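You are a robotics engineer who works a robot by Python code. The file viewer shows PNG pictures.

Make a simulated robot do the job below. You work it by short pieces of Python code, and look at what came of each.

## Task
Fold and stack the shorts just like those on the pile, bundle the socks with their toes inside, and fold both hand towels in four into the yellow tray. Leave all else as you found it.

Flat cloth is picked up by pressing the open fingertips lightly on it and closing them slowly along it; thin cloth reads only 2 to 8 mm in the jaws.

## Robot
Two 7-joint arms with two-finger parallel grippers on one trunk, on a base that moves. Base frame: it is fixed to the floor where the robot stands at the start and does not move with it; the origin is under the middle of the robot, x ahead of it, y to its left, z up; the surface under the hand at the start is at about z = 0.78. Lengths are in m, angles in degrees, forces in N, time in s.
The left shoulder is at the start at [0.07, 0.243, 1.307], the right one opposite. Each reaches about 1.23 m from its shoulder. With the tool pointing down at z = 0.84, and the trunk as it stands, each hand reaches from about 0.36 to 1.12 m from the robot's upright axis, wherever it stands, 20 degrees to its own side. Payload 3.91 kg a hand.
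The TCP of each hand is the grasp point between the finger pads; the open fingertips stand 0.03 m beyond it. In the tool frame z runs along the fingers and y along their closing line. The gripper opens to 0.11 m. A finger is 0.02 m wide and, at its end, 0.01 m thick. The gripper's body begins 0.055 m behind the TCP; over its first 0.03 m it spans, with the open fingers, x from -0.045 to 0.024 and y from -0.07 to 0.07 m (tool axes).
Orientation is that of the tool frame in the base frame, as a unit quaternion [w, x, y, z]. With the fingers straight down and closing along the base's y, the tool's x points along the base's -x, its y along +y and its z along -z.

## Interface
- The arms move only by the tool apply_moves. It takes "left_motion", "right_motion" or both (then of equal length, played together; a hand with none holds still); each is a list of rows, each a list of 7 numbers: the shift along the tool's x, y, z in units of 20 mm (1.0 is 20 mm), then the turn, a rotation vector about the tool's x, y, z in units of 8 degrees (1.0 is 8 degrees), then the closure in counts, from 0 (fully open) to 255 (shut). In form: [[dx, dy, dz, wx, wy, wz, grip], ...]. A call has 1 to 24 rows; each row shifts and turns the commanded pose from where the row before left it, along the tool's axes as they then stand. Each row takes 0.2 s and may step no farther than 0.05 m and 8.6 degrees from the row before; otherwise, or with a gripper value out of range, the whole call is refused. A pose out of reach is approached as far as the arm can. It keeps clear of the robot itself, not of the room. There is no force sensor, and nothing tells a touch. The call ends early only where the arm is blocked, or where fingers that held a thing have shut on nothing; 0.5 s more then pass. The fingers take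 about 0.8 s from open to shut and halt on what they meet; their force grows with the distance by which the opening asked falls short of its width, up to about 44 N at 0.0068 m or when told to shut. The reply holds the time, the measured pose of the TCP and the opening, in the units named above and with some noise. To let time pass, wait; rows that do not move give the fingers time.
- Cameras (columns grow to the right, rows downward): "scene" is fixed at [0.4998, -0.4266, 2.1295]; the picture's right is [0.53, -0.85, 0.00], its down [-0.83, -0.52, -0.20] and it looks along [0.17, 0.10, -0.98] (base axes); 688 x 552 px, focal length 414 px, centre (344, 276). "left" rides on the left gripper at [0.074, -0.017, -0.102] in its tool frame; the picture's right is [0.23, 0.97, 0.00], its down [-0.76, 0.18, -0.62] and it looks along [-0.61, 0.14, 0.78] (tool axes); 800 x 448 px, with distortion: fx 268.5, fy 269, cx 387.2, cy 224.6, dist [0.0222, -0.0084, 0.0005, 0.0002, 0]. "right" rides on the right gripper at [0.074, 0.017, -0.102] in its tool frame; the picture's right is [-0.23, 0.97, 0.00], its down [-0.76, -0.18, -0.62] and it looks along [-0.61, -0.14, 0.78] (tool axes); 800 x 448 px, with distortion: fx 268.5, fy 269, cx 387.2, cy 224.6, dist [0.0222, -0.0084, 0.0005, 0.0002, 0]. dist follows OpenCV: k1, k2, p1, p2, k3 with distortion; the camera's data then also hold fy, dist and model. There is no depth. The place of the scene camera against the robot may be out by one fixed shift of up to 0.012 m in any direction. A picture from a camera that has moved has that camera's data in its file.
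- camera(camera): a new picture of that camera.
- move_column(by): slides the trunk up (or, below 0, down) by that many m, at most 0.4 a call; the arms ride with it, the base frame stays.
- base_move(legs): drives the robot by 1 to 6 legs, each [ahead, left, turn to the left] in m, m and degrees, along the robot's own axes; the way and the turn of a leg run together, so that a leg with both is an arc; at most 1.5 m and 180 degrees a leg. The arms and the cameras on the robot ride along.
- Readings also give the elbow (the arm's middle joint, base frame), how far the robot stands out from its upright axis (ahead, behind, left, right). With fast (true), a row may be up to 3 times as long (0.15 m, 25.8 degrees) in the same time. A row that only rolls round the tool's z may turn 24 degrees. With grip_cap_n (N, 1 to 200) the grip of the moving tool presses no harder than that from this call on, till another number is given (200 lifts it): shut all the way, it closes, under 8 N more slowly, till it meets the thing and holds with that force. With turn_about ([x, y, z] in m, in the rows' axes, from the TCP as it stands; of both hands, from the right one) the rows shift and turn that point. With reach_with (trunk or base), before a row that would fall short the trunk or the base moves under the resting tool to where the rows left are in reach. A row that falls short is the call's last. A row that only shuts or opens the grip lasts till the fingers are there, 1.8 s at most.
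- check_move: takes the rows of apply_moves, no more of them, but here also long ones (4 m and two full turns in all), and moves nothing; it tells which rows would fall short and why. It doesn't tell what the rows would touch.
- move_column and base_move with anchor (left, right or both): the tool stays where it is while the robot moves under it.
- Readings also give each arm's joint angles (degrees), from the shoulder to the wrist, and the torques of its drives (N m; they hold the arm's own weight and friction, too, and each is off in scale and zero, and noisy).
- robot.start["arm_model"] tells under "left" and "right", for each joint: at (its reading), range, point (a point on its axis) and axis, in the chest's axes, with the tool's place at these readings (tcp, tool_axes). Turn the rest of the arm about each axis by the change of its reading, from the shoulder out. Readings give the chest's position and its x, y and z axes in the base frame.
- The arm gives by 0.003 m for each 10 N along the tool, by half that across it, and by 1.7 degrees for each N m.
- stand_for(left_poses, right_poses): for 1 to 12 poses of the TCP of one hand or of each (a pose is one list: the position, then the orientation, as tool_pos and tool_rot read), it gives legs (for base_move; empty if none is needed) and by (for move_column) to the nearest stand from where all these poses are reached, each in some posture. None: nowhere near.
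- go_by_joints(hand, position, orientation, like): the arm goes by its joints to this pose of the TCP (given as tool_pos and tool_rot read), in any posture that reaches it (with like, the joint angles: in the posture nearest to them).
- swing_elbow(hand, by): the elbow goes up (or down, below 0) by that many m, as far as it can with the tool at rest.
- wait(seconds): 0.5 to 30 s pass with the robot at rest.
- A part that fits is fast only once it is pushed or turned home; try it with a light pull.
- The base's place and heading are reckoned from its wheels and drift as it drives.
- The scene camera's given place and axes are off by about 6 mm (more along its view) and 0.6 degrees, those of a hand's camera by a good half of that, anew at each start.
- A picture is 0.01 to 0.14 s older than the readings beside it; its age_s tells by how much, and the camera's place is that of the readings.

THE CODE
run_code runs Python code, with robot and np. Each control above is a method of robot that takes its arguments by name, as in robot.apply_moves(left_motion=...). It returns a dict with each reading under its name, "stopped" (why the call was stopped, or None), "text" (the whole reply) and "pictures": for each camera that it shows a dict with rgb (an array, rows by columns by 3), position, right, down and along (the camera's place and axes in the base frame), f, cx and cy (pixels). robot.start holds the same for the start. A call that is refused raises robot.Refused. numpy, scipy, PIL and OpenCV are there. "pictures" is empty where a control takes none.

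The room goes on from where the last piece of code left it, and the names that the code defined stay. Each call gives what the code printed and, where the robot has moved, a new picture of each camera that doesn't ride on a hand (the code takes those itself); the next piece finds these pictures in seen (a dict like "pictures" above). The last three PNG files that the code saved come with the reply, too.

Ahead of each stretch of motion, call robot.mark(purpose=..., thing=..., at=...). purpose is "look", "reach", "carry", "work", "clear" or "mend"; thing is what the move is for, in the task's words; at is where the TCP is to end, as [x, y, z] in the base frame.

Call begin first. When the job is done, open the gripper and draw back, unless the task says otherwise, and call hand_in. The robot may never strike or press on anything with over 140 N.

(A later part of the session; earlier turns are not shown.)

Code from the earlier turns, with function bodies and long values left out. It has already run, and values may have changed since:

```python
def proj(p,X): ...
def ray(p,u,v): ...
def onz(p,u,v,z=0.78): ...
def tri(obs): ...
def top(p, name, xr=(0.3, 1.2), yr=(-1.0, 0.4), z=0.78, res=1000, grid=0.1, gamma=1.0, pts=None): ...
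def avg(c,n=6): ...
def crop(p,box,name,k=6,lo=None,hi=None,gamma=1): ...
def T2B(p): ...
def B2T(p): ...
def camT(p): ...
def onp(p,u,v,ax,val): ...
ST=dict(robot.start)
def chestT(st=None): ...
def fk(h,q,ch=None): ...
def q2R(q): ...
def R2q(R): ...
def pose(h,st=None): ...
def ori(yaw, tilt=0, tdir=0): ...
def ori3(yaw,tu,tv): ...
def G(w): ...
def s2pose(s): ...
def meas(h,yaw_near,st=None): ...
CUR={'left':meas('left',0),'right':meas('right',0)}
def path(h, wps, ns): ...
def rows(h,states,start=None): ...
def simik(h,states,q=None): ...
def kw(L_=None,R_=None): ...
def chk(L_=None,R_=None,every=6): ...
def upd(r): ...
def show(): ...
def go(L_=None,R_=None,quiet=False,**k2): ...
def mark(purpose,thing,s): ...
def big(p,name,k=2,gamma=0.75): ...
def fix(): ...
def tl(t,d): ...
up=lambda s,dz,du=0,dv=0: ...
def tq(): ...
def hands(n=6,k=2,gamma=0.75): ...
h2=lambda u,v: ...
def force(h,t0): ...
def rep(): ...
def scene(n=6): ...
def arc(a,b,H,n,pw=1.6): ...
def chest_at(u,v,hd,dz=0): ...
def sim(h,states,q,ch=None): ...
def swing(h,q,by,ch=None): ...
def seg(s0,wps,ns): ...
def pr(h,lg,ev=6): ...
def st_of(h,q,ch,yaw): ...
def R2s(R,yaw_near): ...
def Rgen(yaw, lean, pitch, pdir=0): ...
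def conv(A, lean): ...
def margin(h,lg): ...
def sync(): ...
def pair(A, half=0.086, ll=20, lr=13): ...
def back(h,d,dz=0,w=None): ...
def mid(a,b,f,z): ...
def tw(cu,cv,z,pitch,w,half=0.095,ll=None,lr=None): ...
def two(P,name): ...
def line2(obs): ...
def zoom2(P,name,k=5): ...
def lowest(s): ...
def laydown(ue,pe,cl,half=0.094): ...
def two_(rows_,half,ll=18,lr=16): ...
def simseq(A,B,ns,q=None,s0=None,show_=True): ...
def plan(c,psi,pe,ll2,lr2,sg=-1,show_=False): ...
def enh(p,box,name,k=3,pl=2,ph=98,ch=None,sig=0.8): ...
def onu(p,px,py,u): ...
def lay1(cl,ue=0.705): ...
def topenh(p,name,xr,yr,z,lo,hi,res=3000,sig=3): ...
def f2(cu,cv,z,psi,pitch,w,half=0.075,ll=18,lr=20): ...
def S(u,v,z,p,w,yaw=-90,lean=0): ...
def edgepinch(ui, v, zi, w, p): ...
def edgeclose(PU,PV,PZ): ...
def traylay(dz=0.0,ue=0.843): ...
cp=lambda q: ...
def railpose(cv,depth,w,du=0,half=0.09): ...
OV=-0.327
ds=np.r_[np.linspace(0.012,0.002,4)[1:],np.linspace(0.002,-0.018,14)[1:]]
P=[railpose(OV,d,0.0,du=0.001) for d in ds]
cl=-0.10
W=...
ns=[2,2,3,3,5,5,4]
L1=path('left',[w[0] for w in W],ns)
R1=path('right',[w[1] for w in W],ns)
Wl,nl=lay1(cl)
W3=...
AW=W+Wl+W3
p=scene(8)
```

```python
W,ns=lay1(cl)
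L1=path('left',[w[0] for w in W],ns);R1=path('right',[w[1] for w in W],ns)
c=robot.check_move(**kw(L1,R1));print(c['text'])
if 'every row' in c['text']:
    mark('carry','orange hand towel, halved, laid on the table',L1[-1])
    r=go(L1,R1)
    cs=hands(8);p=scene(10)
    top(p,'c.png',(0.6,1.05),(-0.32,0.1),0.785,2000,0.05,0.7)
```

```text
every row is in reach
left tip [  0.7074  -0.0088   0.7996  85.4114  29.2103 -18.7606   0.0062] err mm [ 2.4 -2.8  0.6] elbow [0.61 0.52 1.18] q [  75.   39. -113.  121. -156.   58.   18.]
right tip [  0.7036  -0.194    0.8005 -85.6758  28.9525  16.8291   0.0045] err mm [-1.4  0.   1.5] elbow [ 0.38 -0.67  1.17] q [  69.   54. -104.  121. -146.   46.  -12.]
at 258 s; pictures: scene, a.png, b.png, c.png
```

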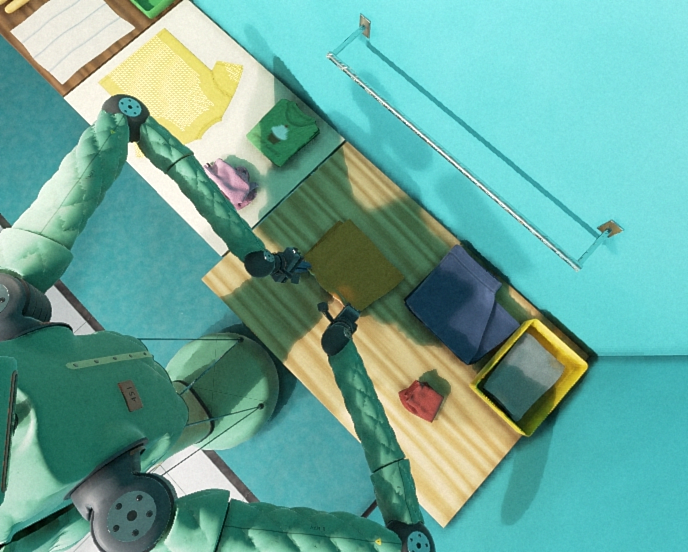

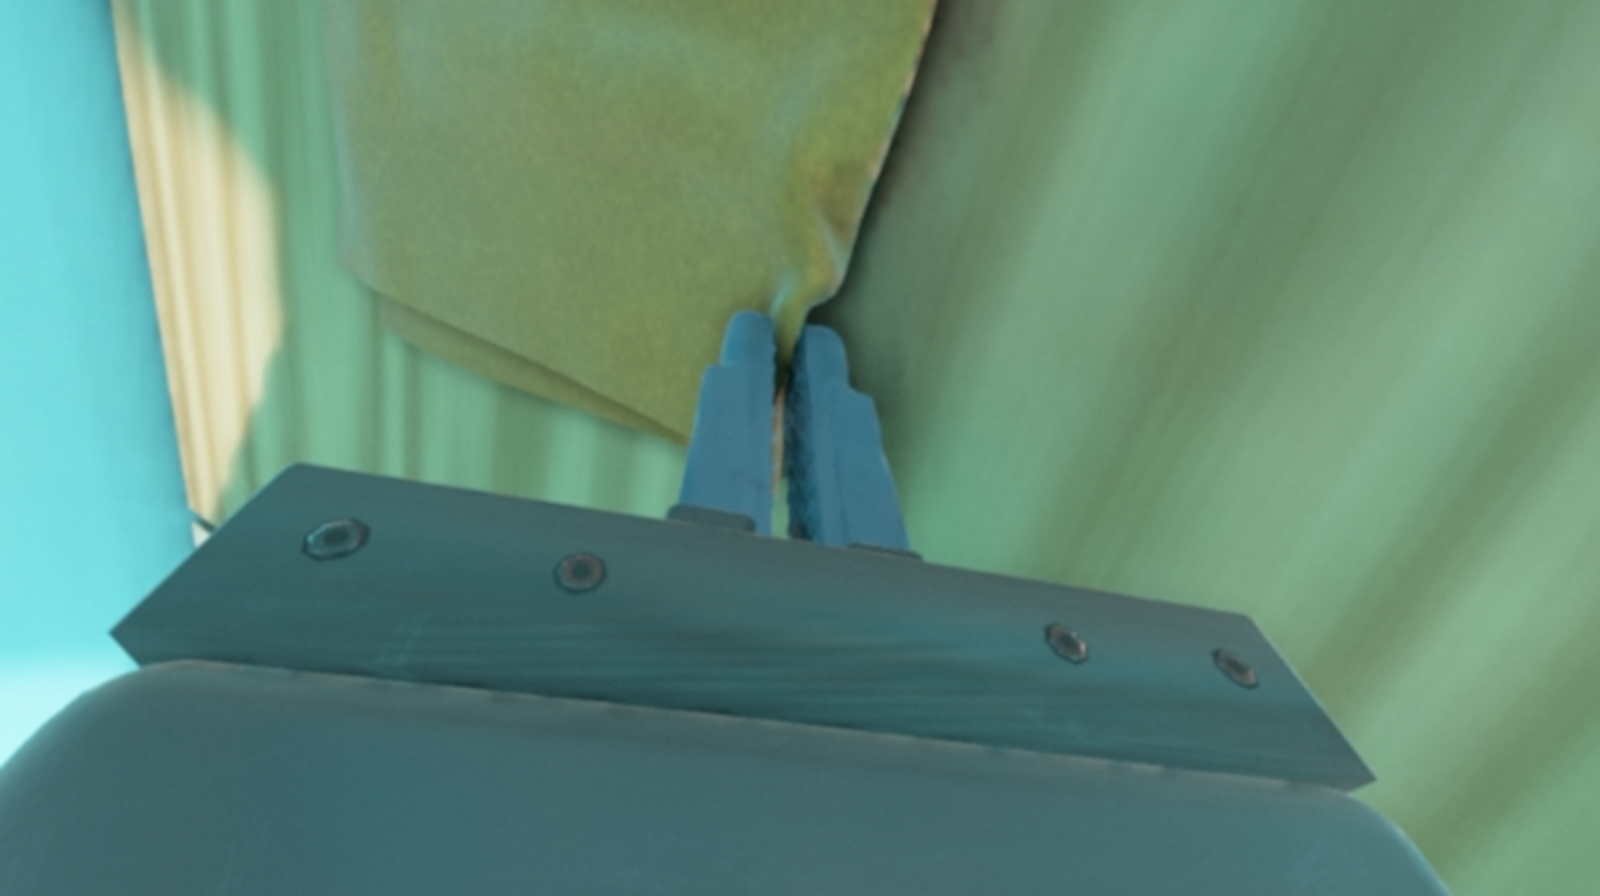

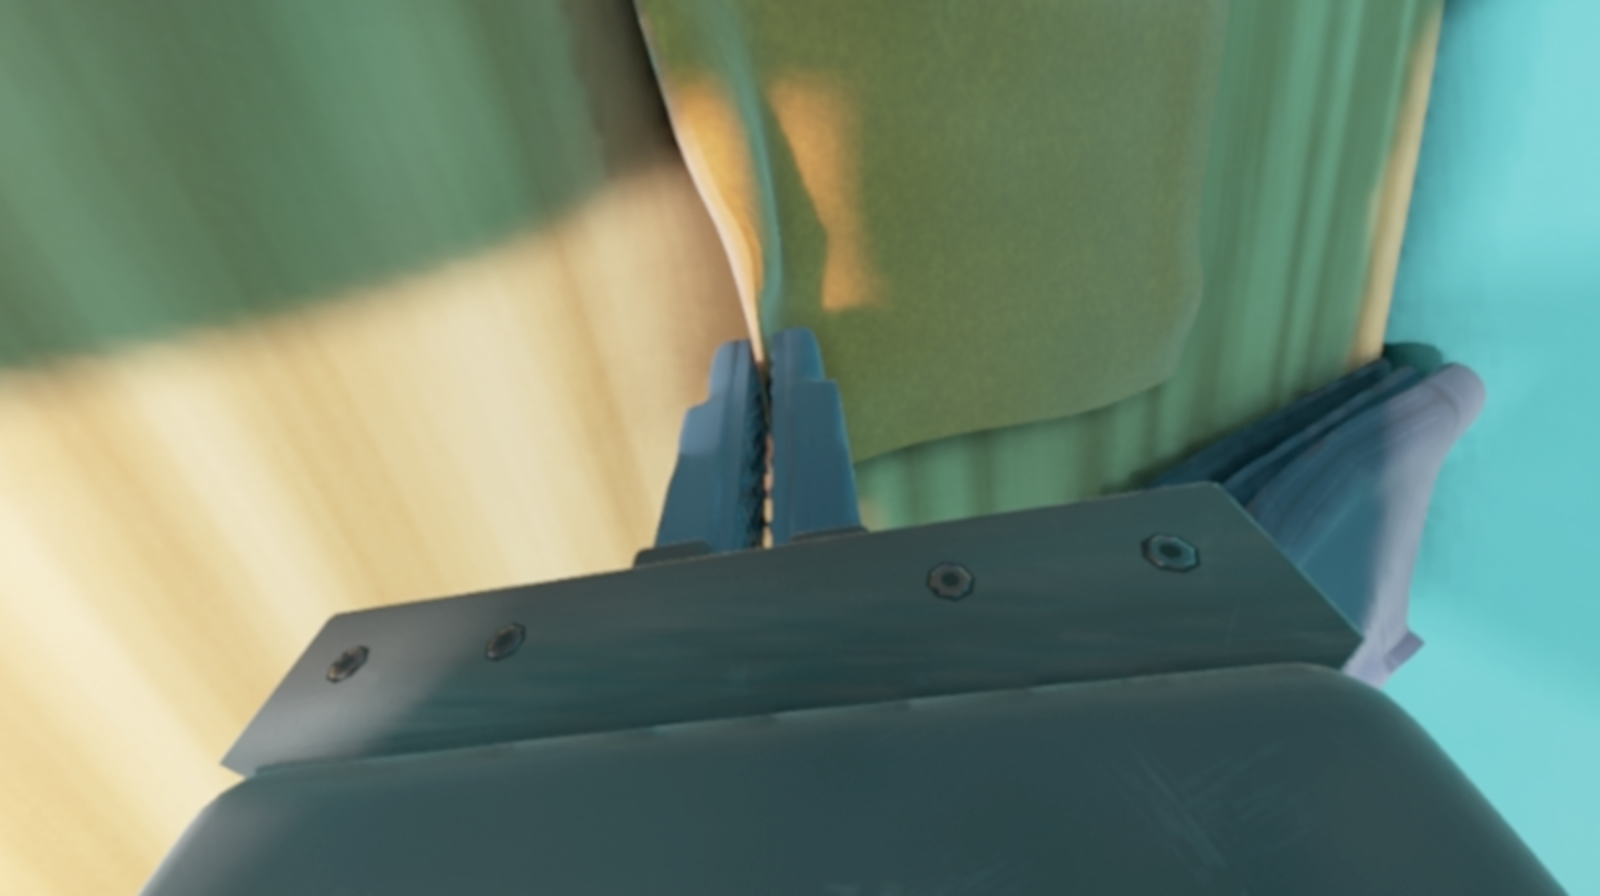

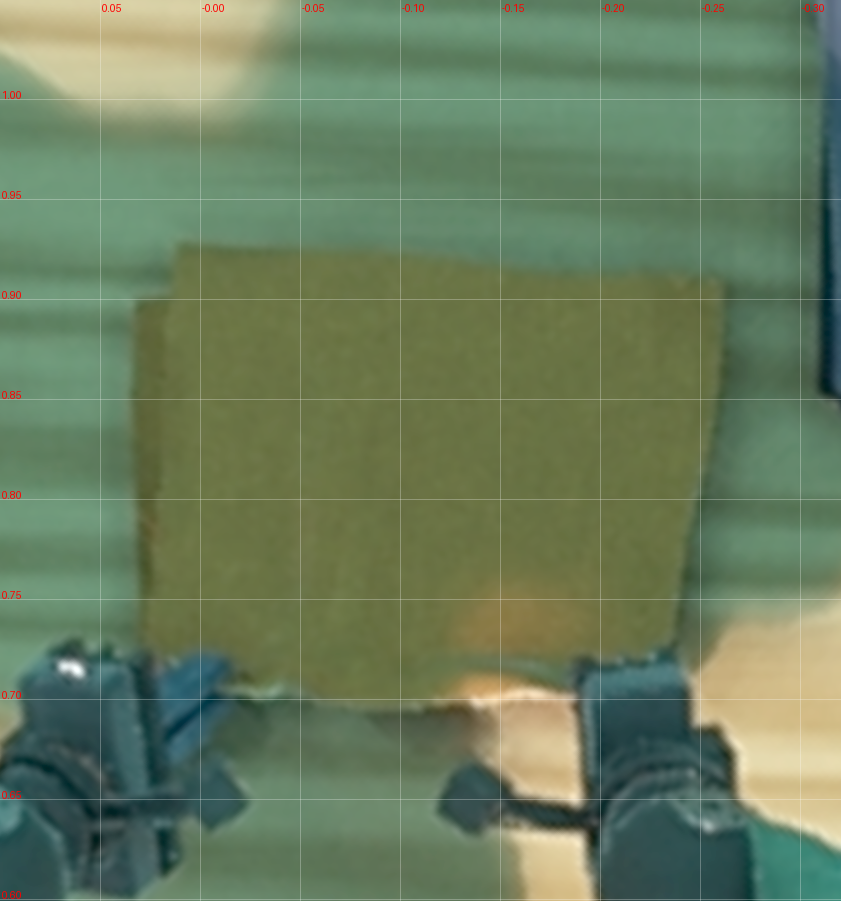

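```python
W=[tw(0.697,cl,0.799,29,0.022,0.094),tw(0.672,cl,0.801,25,0.032,0.094),tw(0.668,cl,0.83,20,0.04,0.094),
   f2(0.733,-0.104,0.875,48,8,0.055,0.088,17,19),f2(0.792,-0.109,0.835,-3,0,0.062)]
ns=[3,3,3,7,8]
L1=path('left',[w[0] for w in W],ns);R1=path('right',[w[1] for w in W],ns)
c=robot.check_move(**kw(L1,R1));print(c['text'])
if 'every row' in c['text']:
    mark('reach','orange hand towel: centre line for the second fold',L1[-1])
    r=go(L1,R1)
    cs=hands(8);p=scene(10)
    top(p,'c.png',(0.6,1.05),(-0.32,0.1),0.785,2000,0.05,0.7)
```

```text
every row is in reach
left tip [  0.8695  -0.1166   0.8368  -3.1579 -17.9404   0.6588   0.0602] err mm [ 2.6 -3.7  1.8] elbow [0.69 0.29 1.24] q [  84.   13. -110.   71.  -73.   77. -123.]
right tip [   0.7153   -0.1051    0.8362 -182.728    19.8291   -0.8987    0.0605] err mm [-1.8 -0.   1.2] elbow [ 0.47 -0.57  1.1 ] q [  63.   38.  -90.  119. -137.   82.   80.]
at 263 s; pictures: scene, a.png, b.png, c.png
```

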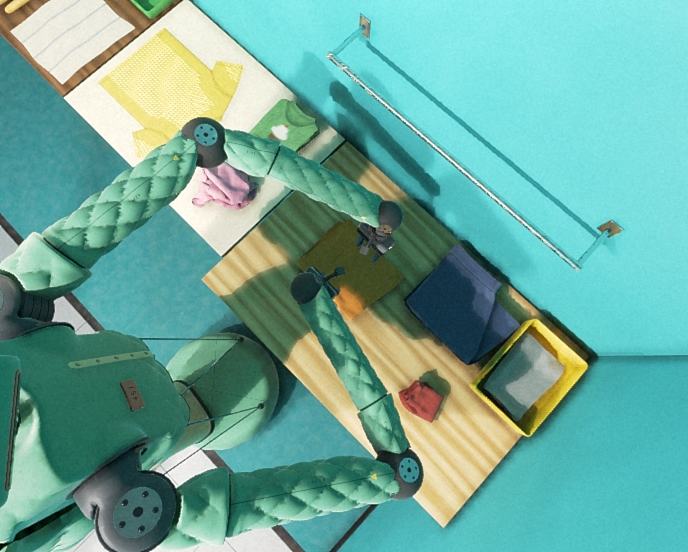

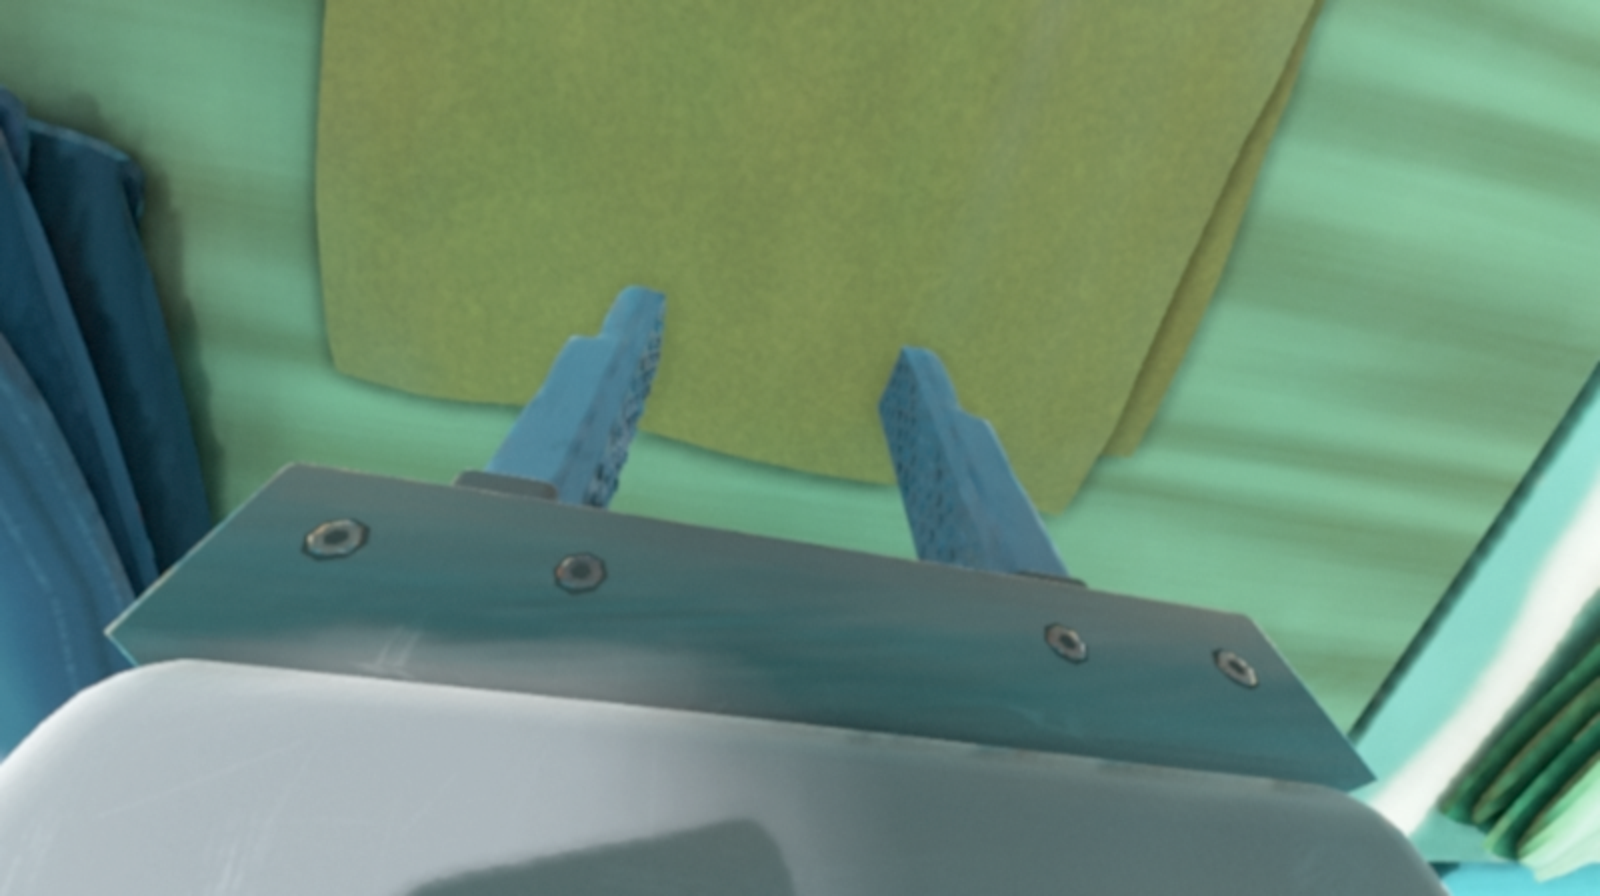

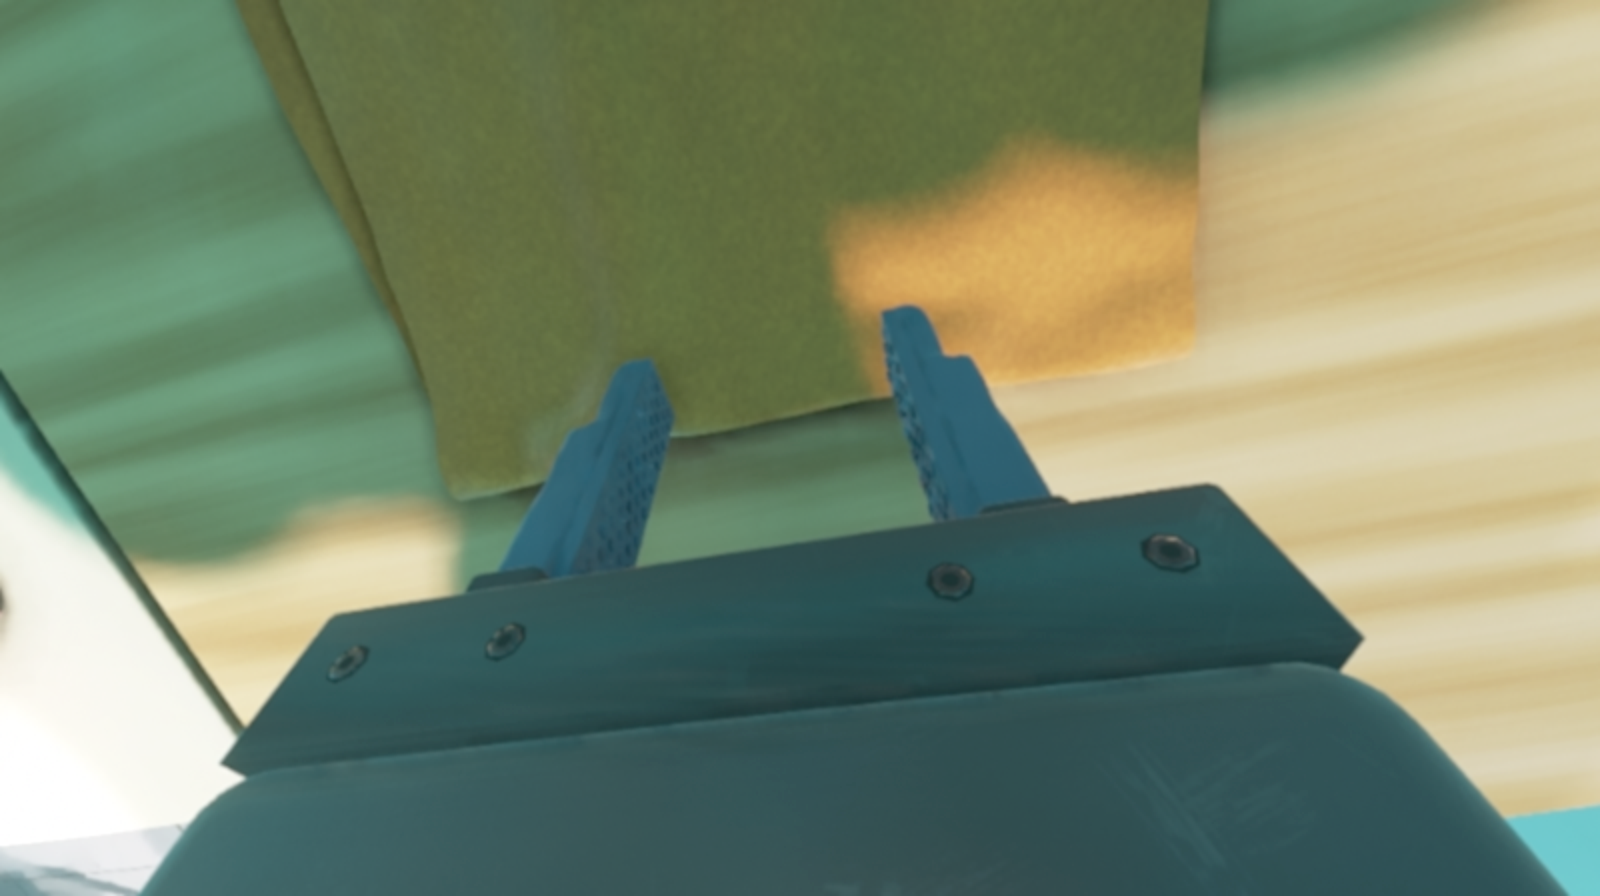

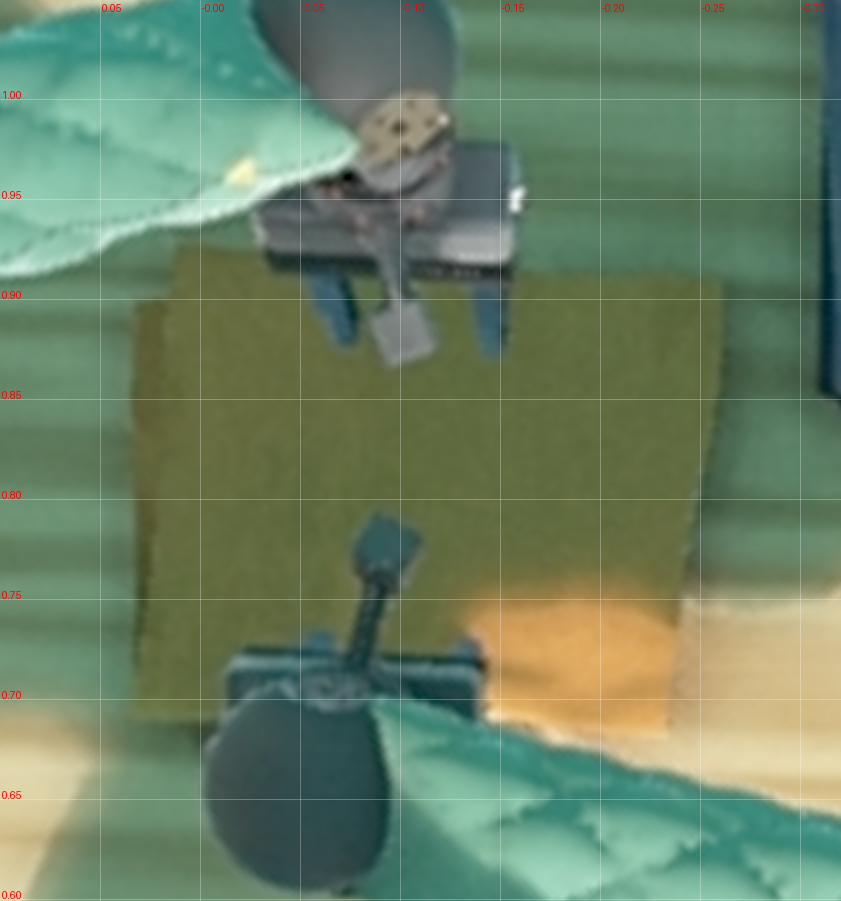

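```python
f=lambda h,pts,z:[onz(cs[h],*h2(*q),z).round(3)[:2].tolist() for q in pts]
print('L cam right edge',f('left',[(335,370),(318,230),(318,120),(325,5)],0.791))
print('L cam top left edge',f('left',[(1066,512),(1140,375),(1220,200),(1312,5)],0.791))
print('L cam bottom left edge',f('left',[(1134,455),(1215,300),(1270,150),(1320,5)],0.785))
print('L cam far edge',f('left',[(480,403),(750,460),(880,485)],0.788))
print('R cam right edge',f('right',[(1193,350),(1197,200),(1208,5)],0.792))
print('R cam top left',f('right',[(452,497),(425,385),(360,215),(278,5)],0.792))
print('R cam bottom left',f('right',[(345,225),(290,120),(237,5)],0.785))
print('R cam near',f('right',[(700,435),(860,400)],0.792))
```

```text
L cam right edge [[0.902, -0.262], [0.857, -0.262], [0.826, -0.259], [0.797, -0.253]]
L cam top left edge [[0.921, 0.018], [0.861, 0.026], [0.799, 0.029], [0.743, 0.033]]
L cam bottom left edge [[0.894, 0.042], [0.83, 0.048], [0.781, 0.044], [0.74, 0.041]]
L cam far edge [[0.908, -0.217], [0.917, -0.116], [0.921, -0.062]]
R cam right edge [[0.679, -0.238], [0.726, -0.241], [0.777, -0.245]]
R cam top left [[0.69, 0.045], [0.735, 0.033], [0.796, 0.027], [0.858, 0.022]]
R cam bottom left [[0.797, 0.04], [0.832, 0.042], [0.866, 0.041]]
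R cam near [[0.691, -0.065], [0.689, -0.127]]
at 263 s; pictures: none, as the robot has not moved
```

```python
t0={h:np.array(ST[h+'_joint torques']) for h in CUR}
a,b=f2(0.789,-0.1065,0.786,-3,0,0.062);a[1]+=0.0032;a[2]-=0.0004;b[0]+=0.002
L1=path('left',[up(a,0.012),up(a,0.003),a],[3,2,2]);R1=path('right',[up(b,0.012),up(b,0.003),b],[3,2,2])
mark('reach','orange hand towel: centre line',a)
r=go(L1,R1);rep()
```

```text
left tip [  0.8666  -0.1108   0.7892  -3.043  -17.8216   0.5354   0.0602] err mm [ 2.7 -3.5  3.6] elbow [0.69 0.28 1.22] q [  82.   12. -111.   69.  -74.   74. -125.]
right tip [   0.7141   -0.1027    0.7895 -182.728    19.9324   -0.7744    0.0605] err mm [-2.  -0.1  3.5] elbow [ 0.47 -0.56  1.08] q [  61.   37.  -92.  115. -140.   79.   80.]
left cmd z 0.7856 meas z 0.7892 err [ 2.7 -3.5  3.6] F [0.9 0.8 4.2] w 0.0602
right cmd z 0.7860 meas z 0.7895 err [-2.  -0.1  3.5] F [-0.2 -0.7  5.4] w 0.0605
at 264 s; pictures: scene
```

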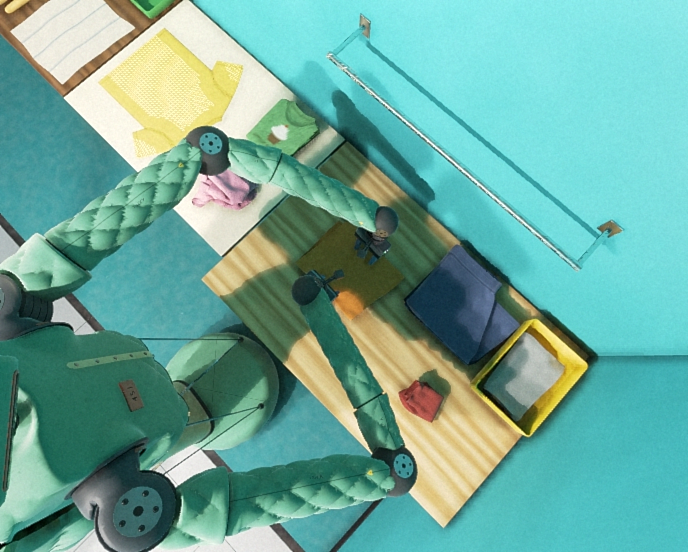

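```python
a=CUR['left'].copy();b=CUR['right'].copy();a[6]=0;b[6]=0;a[2]+=0.0003;b[2]+=0.0007
L1=path('left',[a],[11]);R1=path('right',[b],[11])
mark('work','pinch the orange hand towel along its centre line',a)
r=go(L1,R1);rep();cs=hands(5)
```

```text
left tip [  0.8663  -0.1111   0.7889  -3.1579 -17.8276   0.6679   0.0081] err mm [ 2.4 -3.8  3. ] elbow [0.69 0.28 1.21] q [  82.   12. -111.   68.  -74.   74. -125.]
right tip [   0.7147   -0.1024    0.7904 -183.0893   20.063    -0.9433    0.0087] err mm [-1.4  0.2  3.7] elbow [ 0.47 -0.56  1.08] q [  60.   37.  -92.  115. -140.   79.   81.]
left cmd z 0.7859 meas z 0.7889 err [ 2.4 -3.8  3. ] F [-1.1  1.5  6.5] w 0.0081
right cmd z 0.7867 meas z 0.7904 err [-1.4  0.2  3.7] F [3.  1.3 5.9] w 0.0087
at 268 s; pictures: scene, a.png, b.png
```

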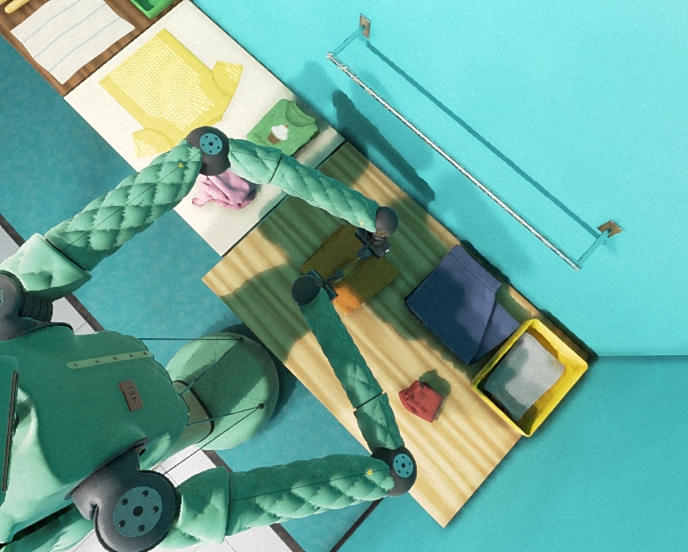

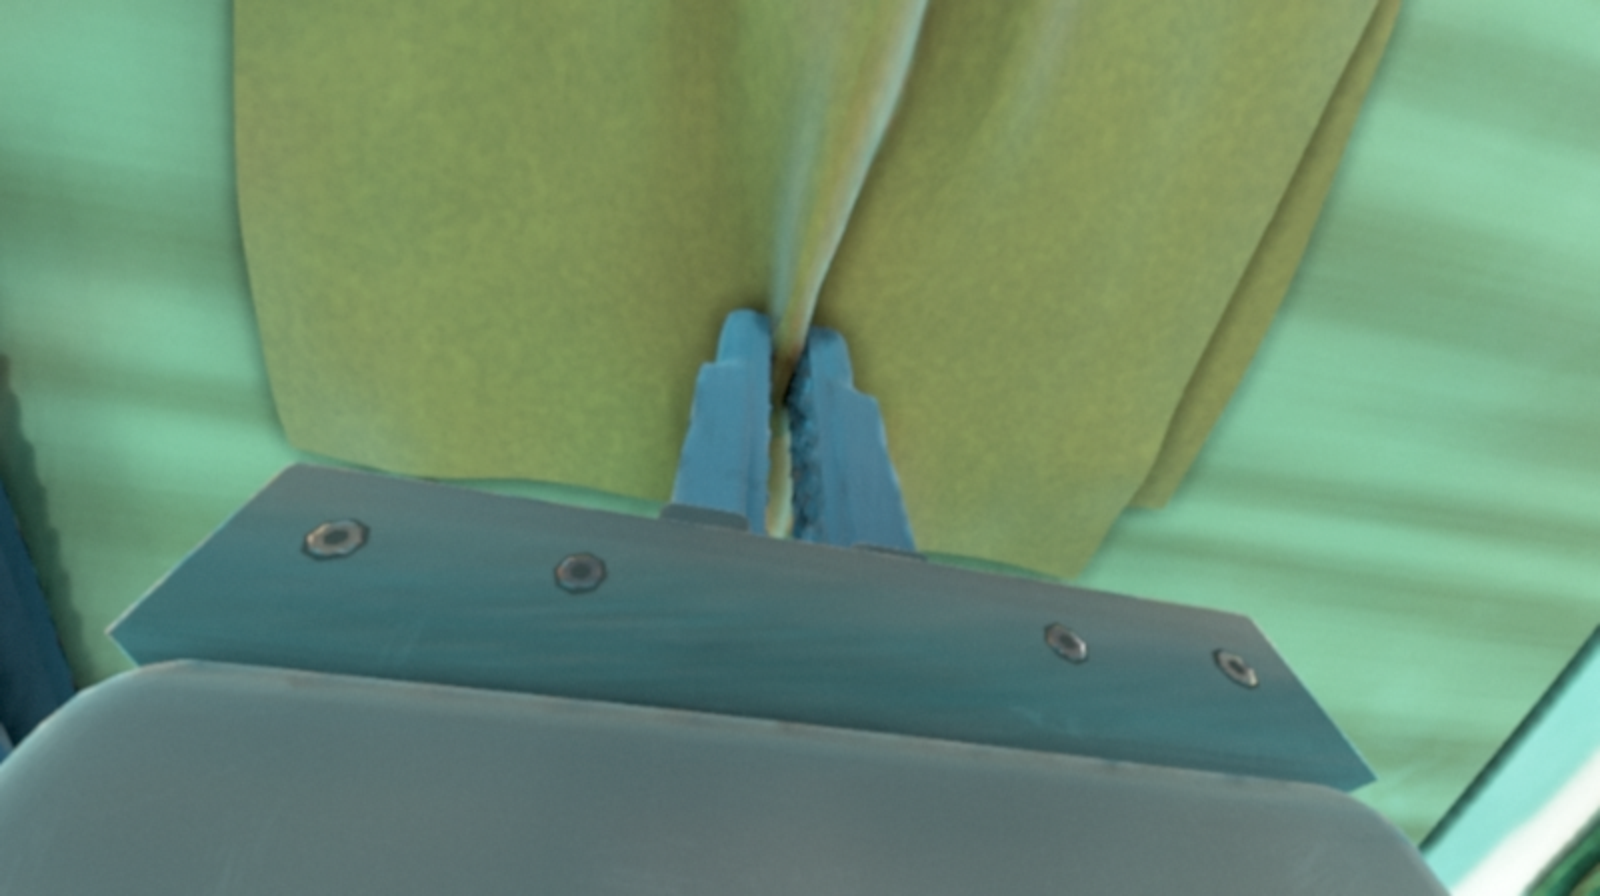

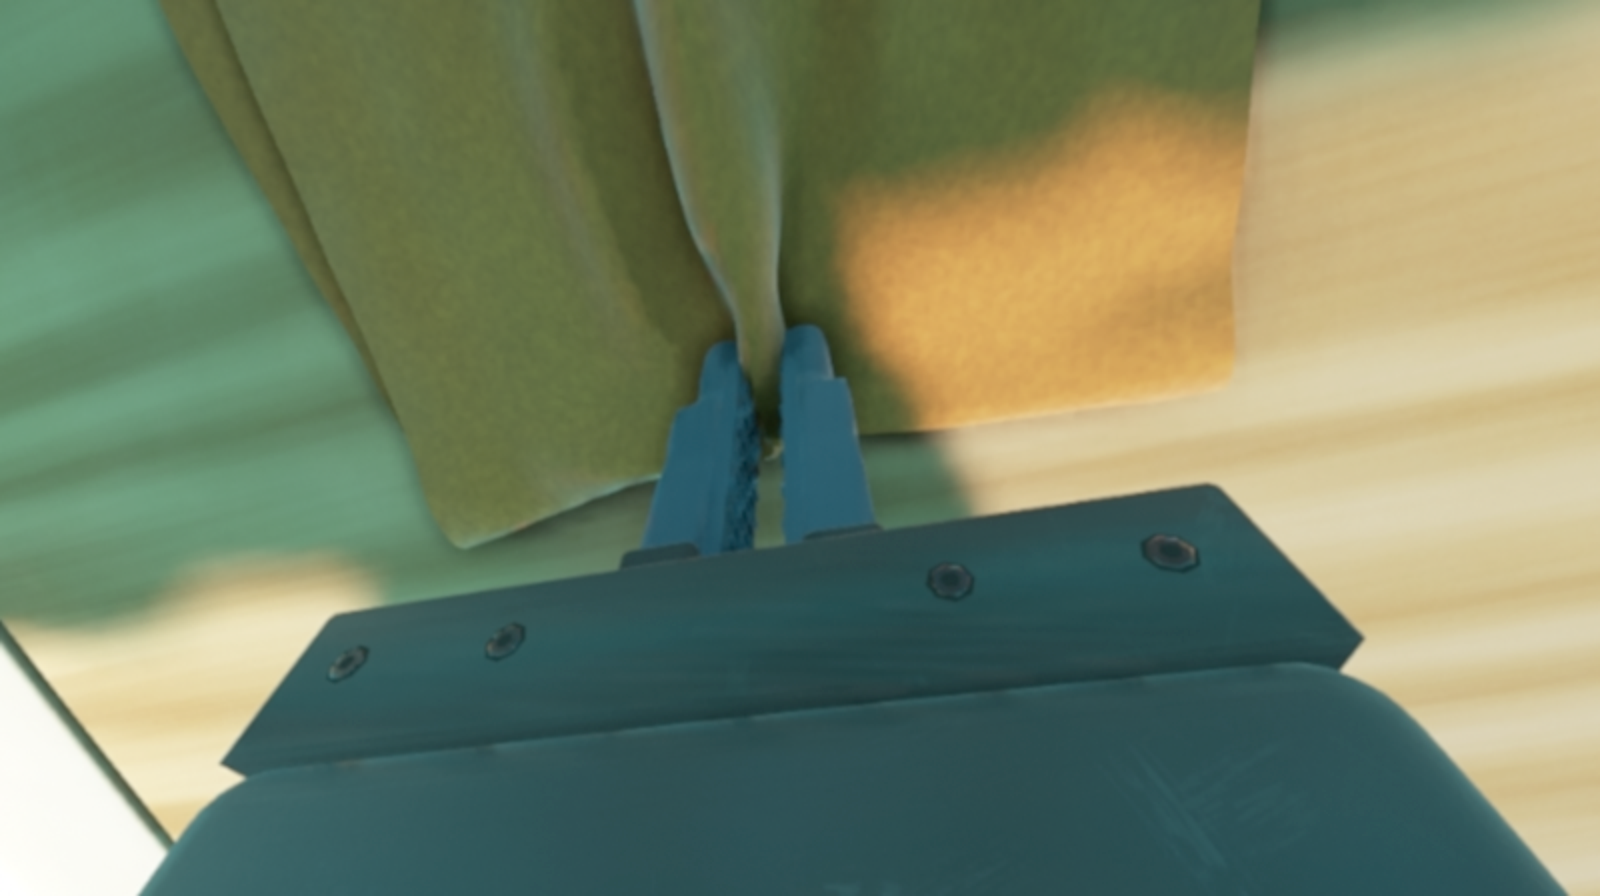

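```python
print('L right',f('left',[(292,442),(243,250),(235,5)],0.791),'top left',f('left',[(1072,577),(1185,385),(1372,5)],0.791),'bottom left',f('left',[(1166,505),(1275,330),(1402,5)],0.785))
print('R right',f('right',[(1234,380),(1238,230),(1258,5)],0.792),'left',f('right',[(462,547),(400,420),(218,5)],0.792),f('right',[(160,5)],0.785))
```

```text
L right [[0.905, -0.237], [0.857, -0.242], [0.807, -0.235]] top left [[0.921, -0.002], [0.853, 0.007], [0.761, 0.012]] bottom left [[0.893, 0.024], [0.834, 0.033], [0.756, 0.026]]
R right [[0.682, -0.218], [0.719, -0.219], [0.764, -0.224]] left [[0.684, 0.012], [0.729, 0.011], [0.835, 0.004]] [[0.844, 0.026]]
at 268 s; pictures: none, as the robot has not moved
```

```python
W=[f2(0.790,-0.108,0.83,-3,0,0),f2(0.793,-0.125,0.895,-2,0,0),f2(0.797,-0.165,0.94,0,3,0)];ns=[4,4,4]
L1=path('left',[w[0] for w in W],ns);R1=path('right',[w[1] for w in W],ns)
c=robot.check_move(**kw(L1,R1));print(c['text'])
if 'every row' in c['text']:
    mark('work','fold the orange hand towel in four',L1[-1])
    r=go(L1,R1);cs=hands(6);p=scene(8);crop(p,(310,210,440,350),'c.png',6,gamma=0.7)
```

```text
every row is in reach
left tip [  0.8737  -0.1687   0.9414  -0.8264 -18.1028  -2.8434   0.0076] err mm [ 1.7 -3.7  1.4] elbow [0.7  0.27 1.29] q [  89.   11. -106.   72.  -68.   80. -119.]
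right tip [   0.7204   -0.1661    0.9417 -179.8119   19.8679   -2.5954    0.0087] err mm [-1.6 -1.1  1.7] elbow [ 0.45 -0.62  1.17] q [  70.   45.  -86.  124. -128.   86.   73.]
at 273 s; pictures: scene, a.png, b.png, c.png
```

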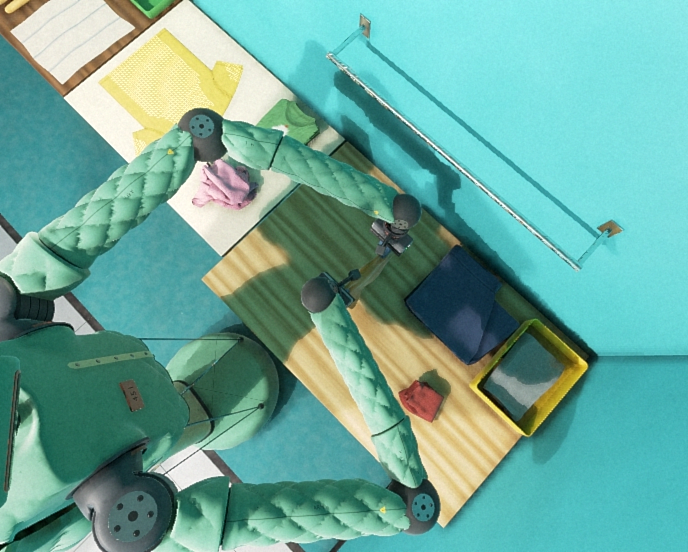

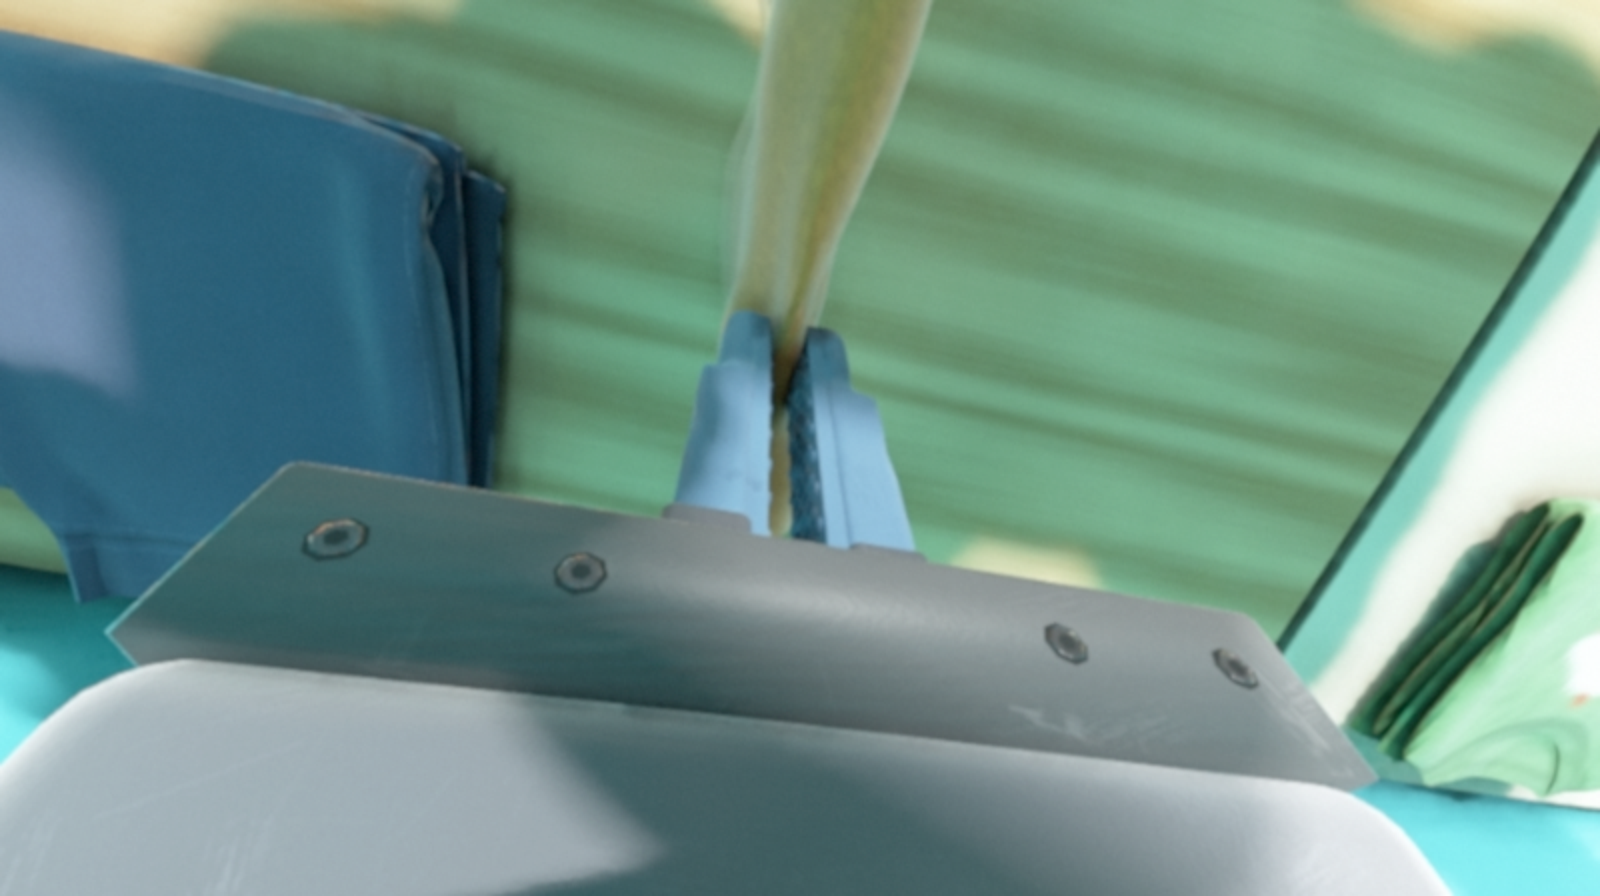

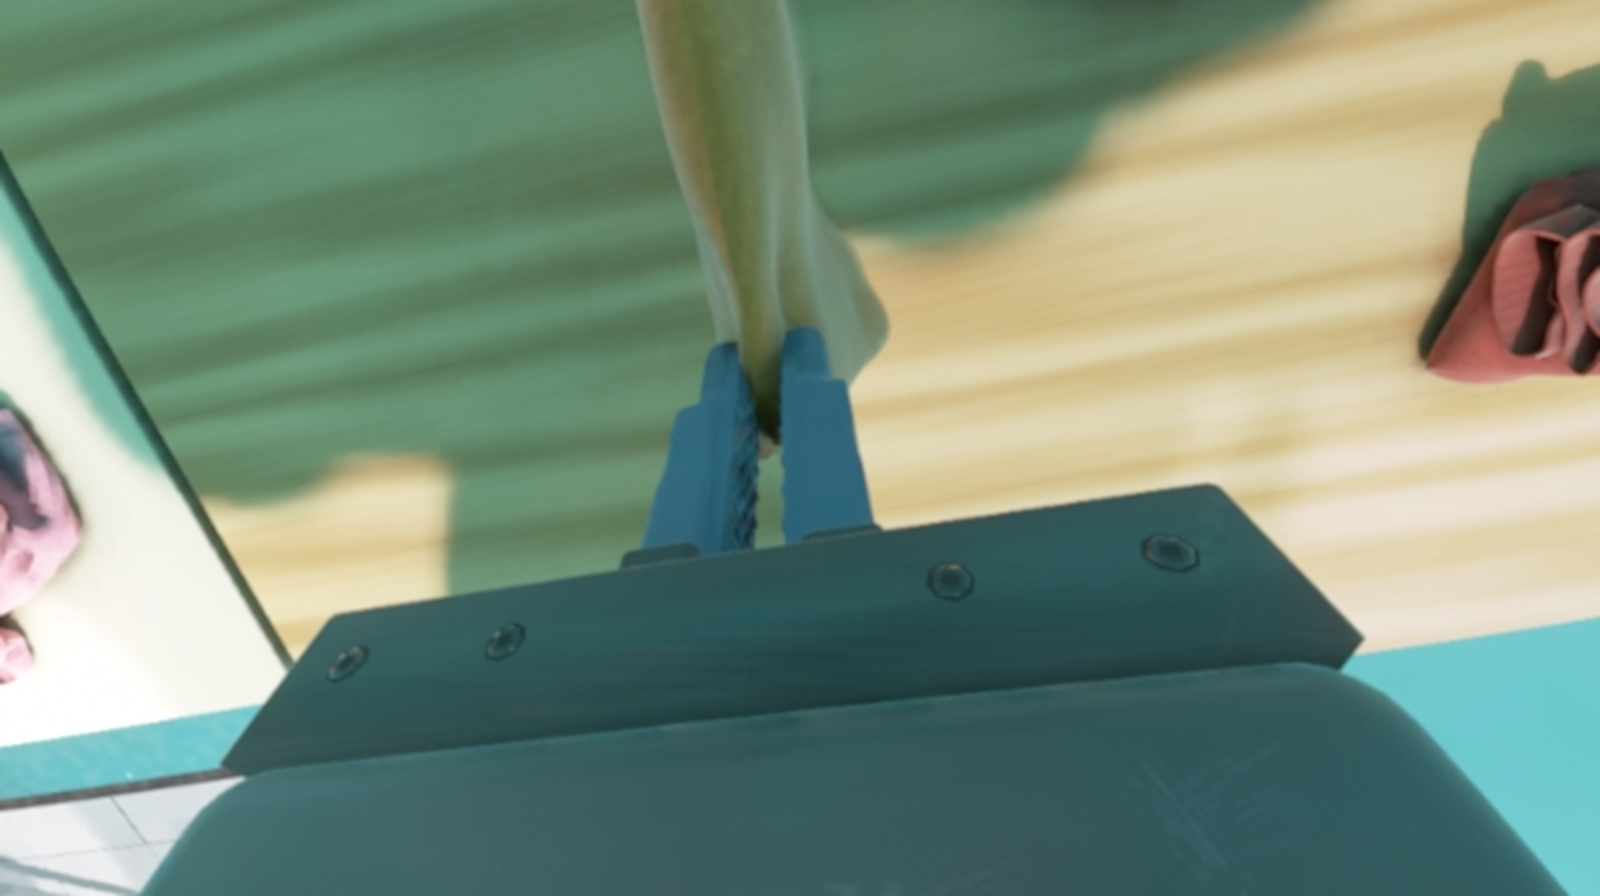

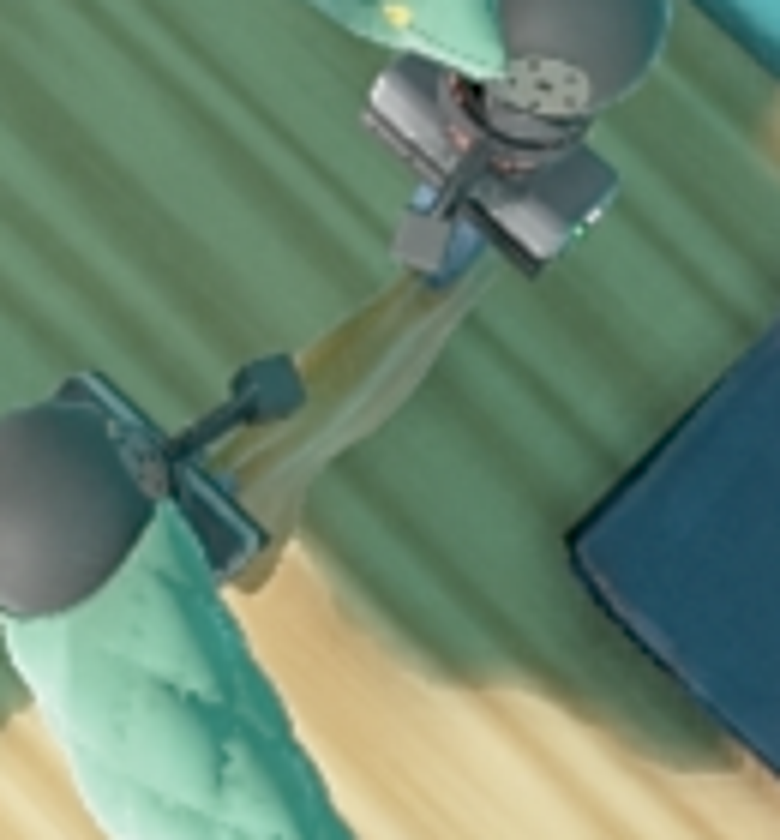

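```python
ve=0.02;pe=24
W2=[f2(0.797,ve-0.165,0.91,0,pe*.25,0),f2(0.797,ve-0.108,0.882,0,pe*.5,0),f2(0.797,ve-0.048,0.842,0,pe*.78,0),f2(0.797,ve,0.805,0,pe,0)];ns2=[3,5,5,5]
L1=path('left',[w[0] for w in W2],ns2);R1=path('right',[w[1] for w in W2],ns2)
c=robot.check_move(**kw(L1,R1));print(c['text'])
if 'every row' in c['text']:
    mark('work','lay the orange hand towel down folded in four',L1[-1])
    r=go(L1,R1);cs=hands(6);p=scene(8);top(p,'c.png',(0.6,1.05),(-0.2,0.22),0.795,2000,0.05,0.7)
```

```text
every row is in reach
left tip [  0.8741   0.0183   0.8052  -3.7416 -18.2698 -23.3216   0.007 ] err mm [ 2.1 -1.7  0.2] elbow [0.64 0.47 1.19] q [  76.   33. -102.   80.  -68.   63. -140.]
right tip [   0.7203    0.0218    0.8066 -175.768    20.5197  -22.8165    0.0084] err mm [-1.7  1.8  1.6] elbow [ 0.59 -0.38  1.12] q [  71.   15. -104.  105. -134.  100.   85.]
at 277 s; pictures: scene, a.png, b.png, c.png
```

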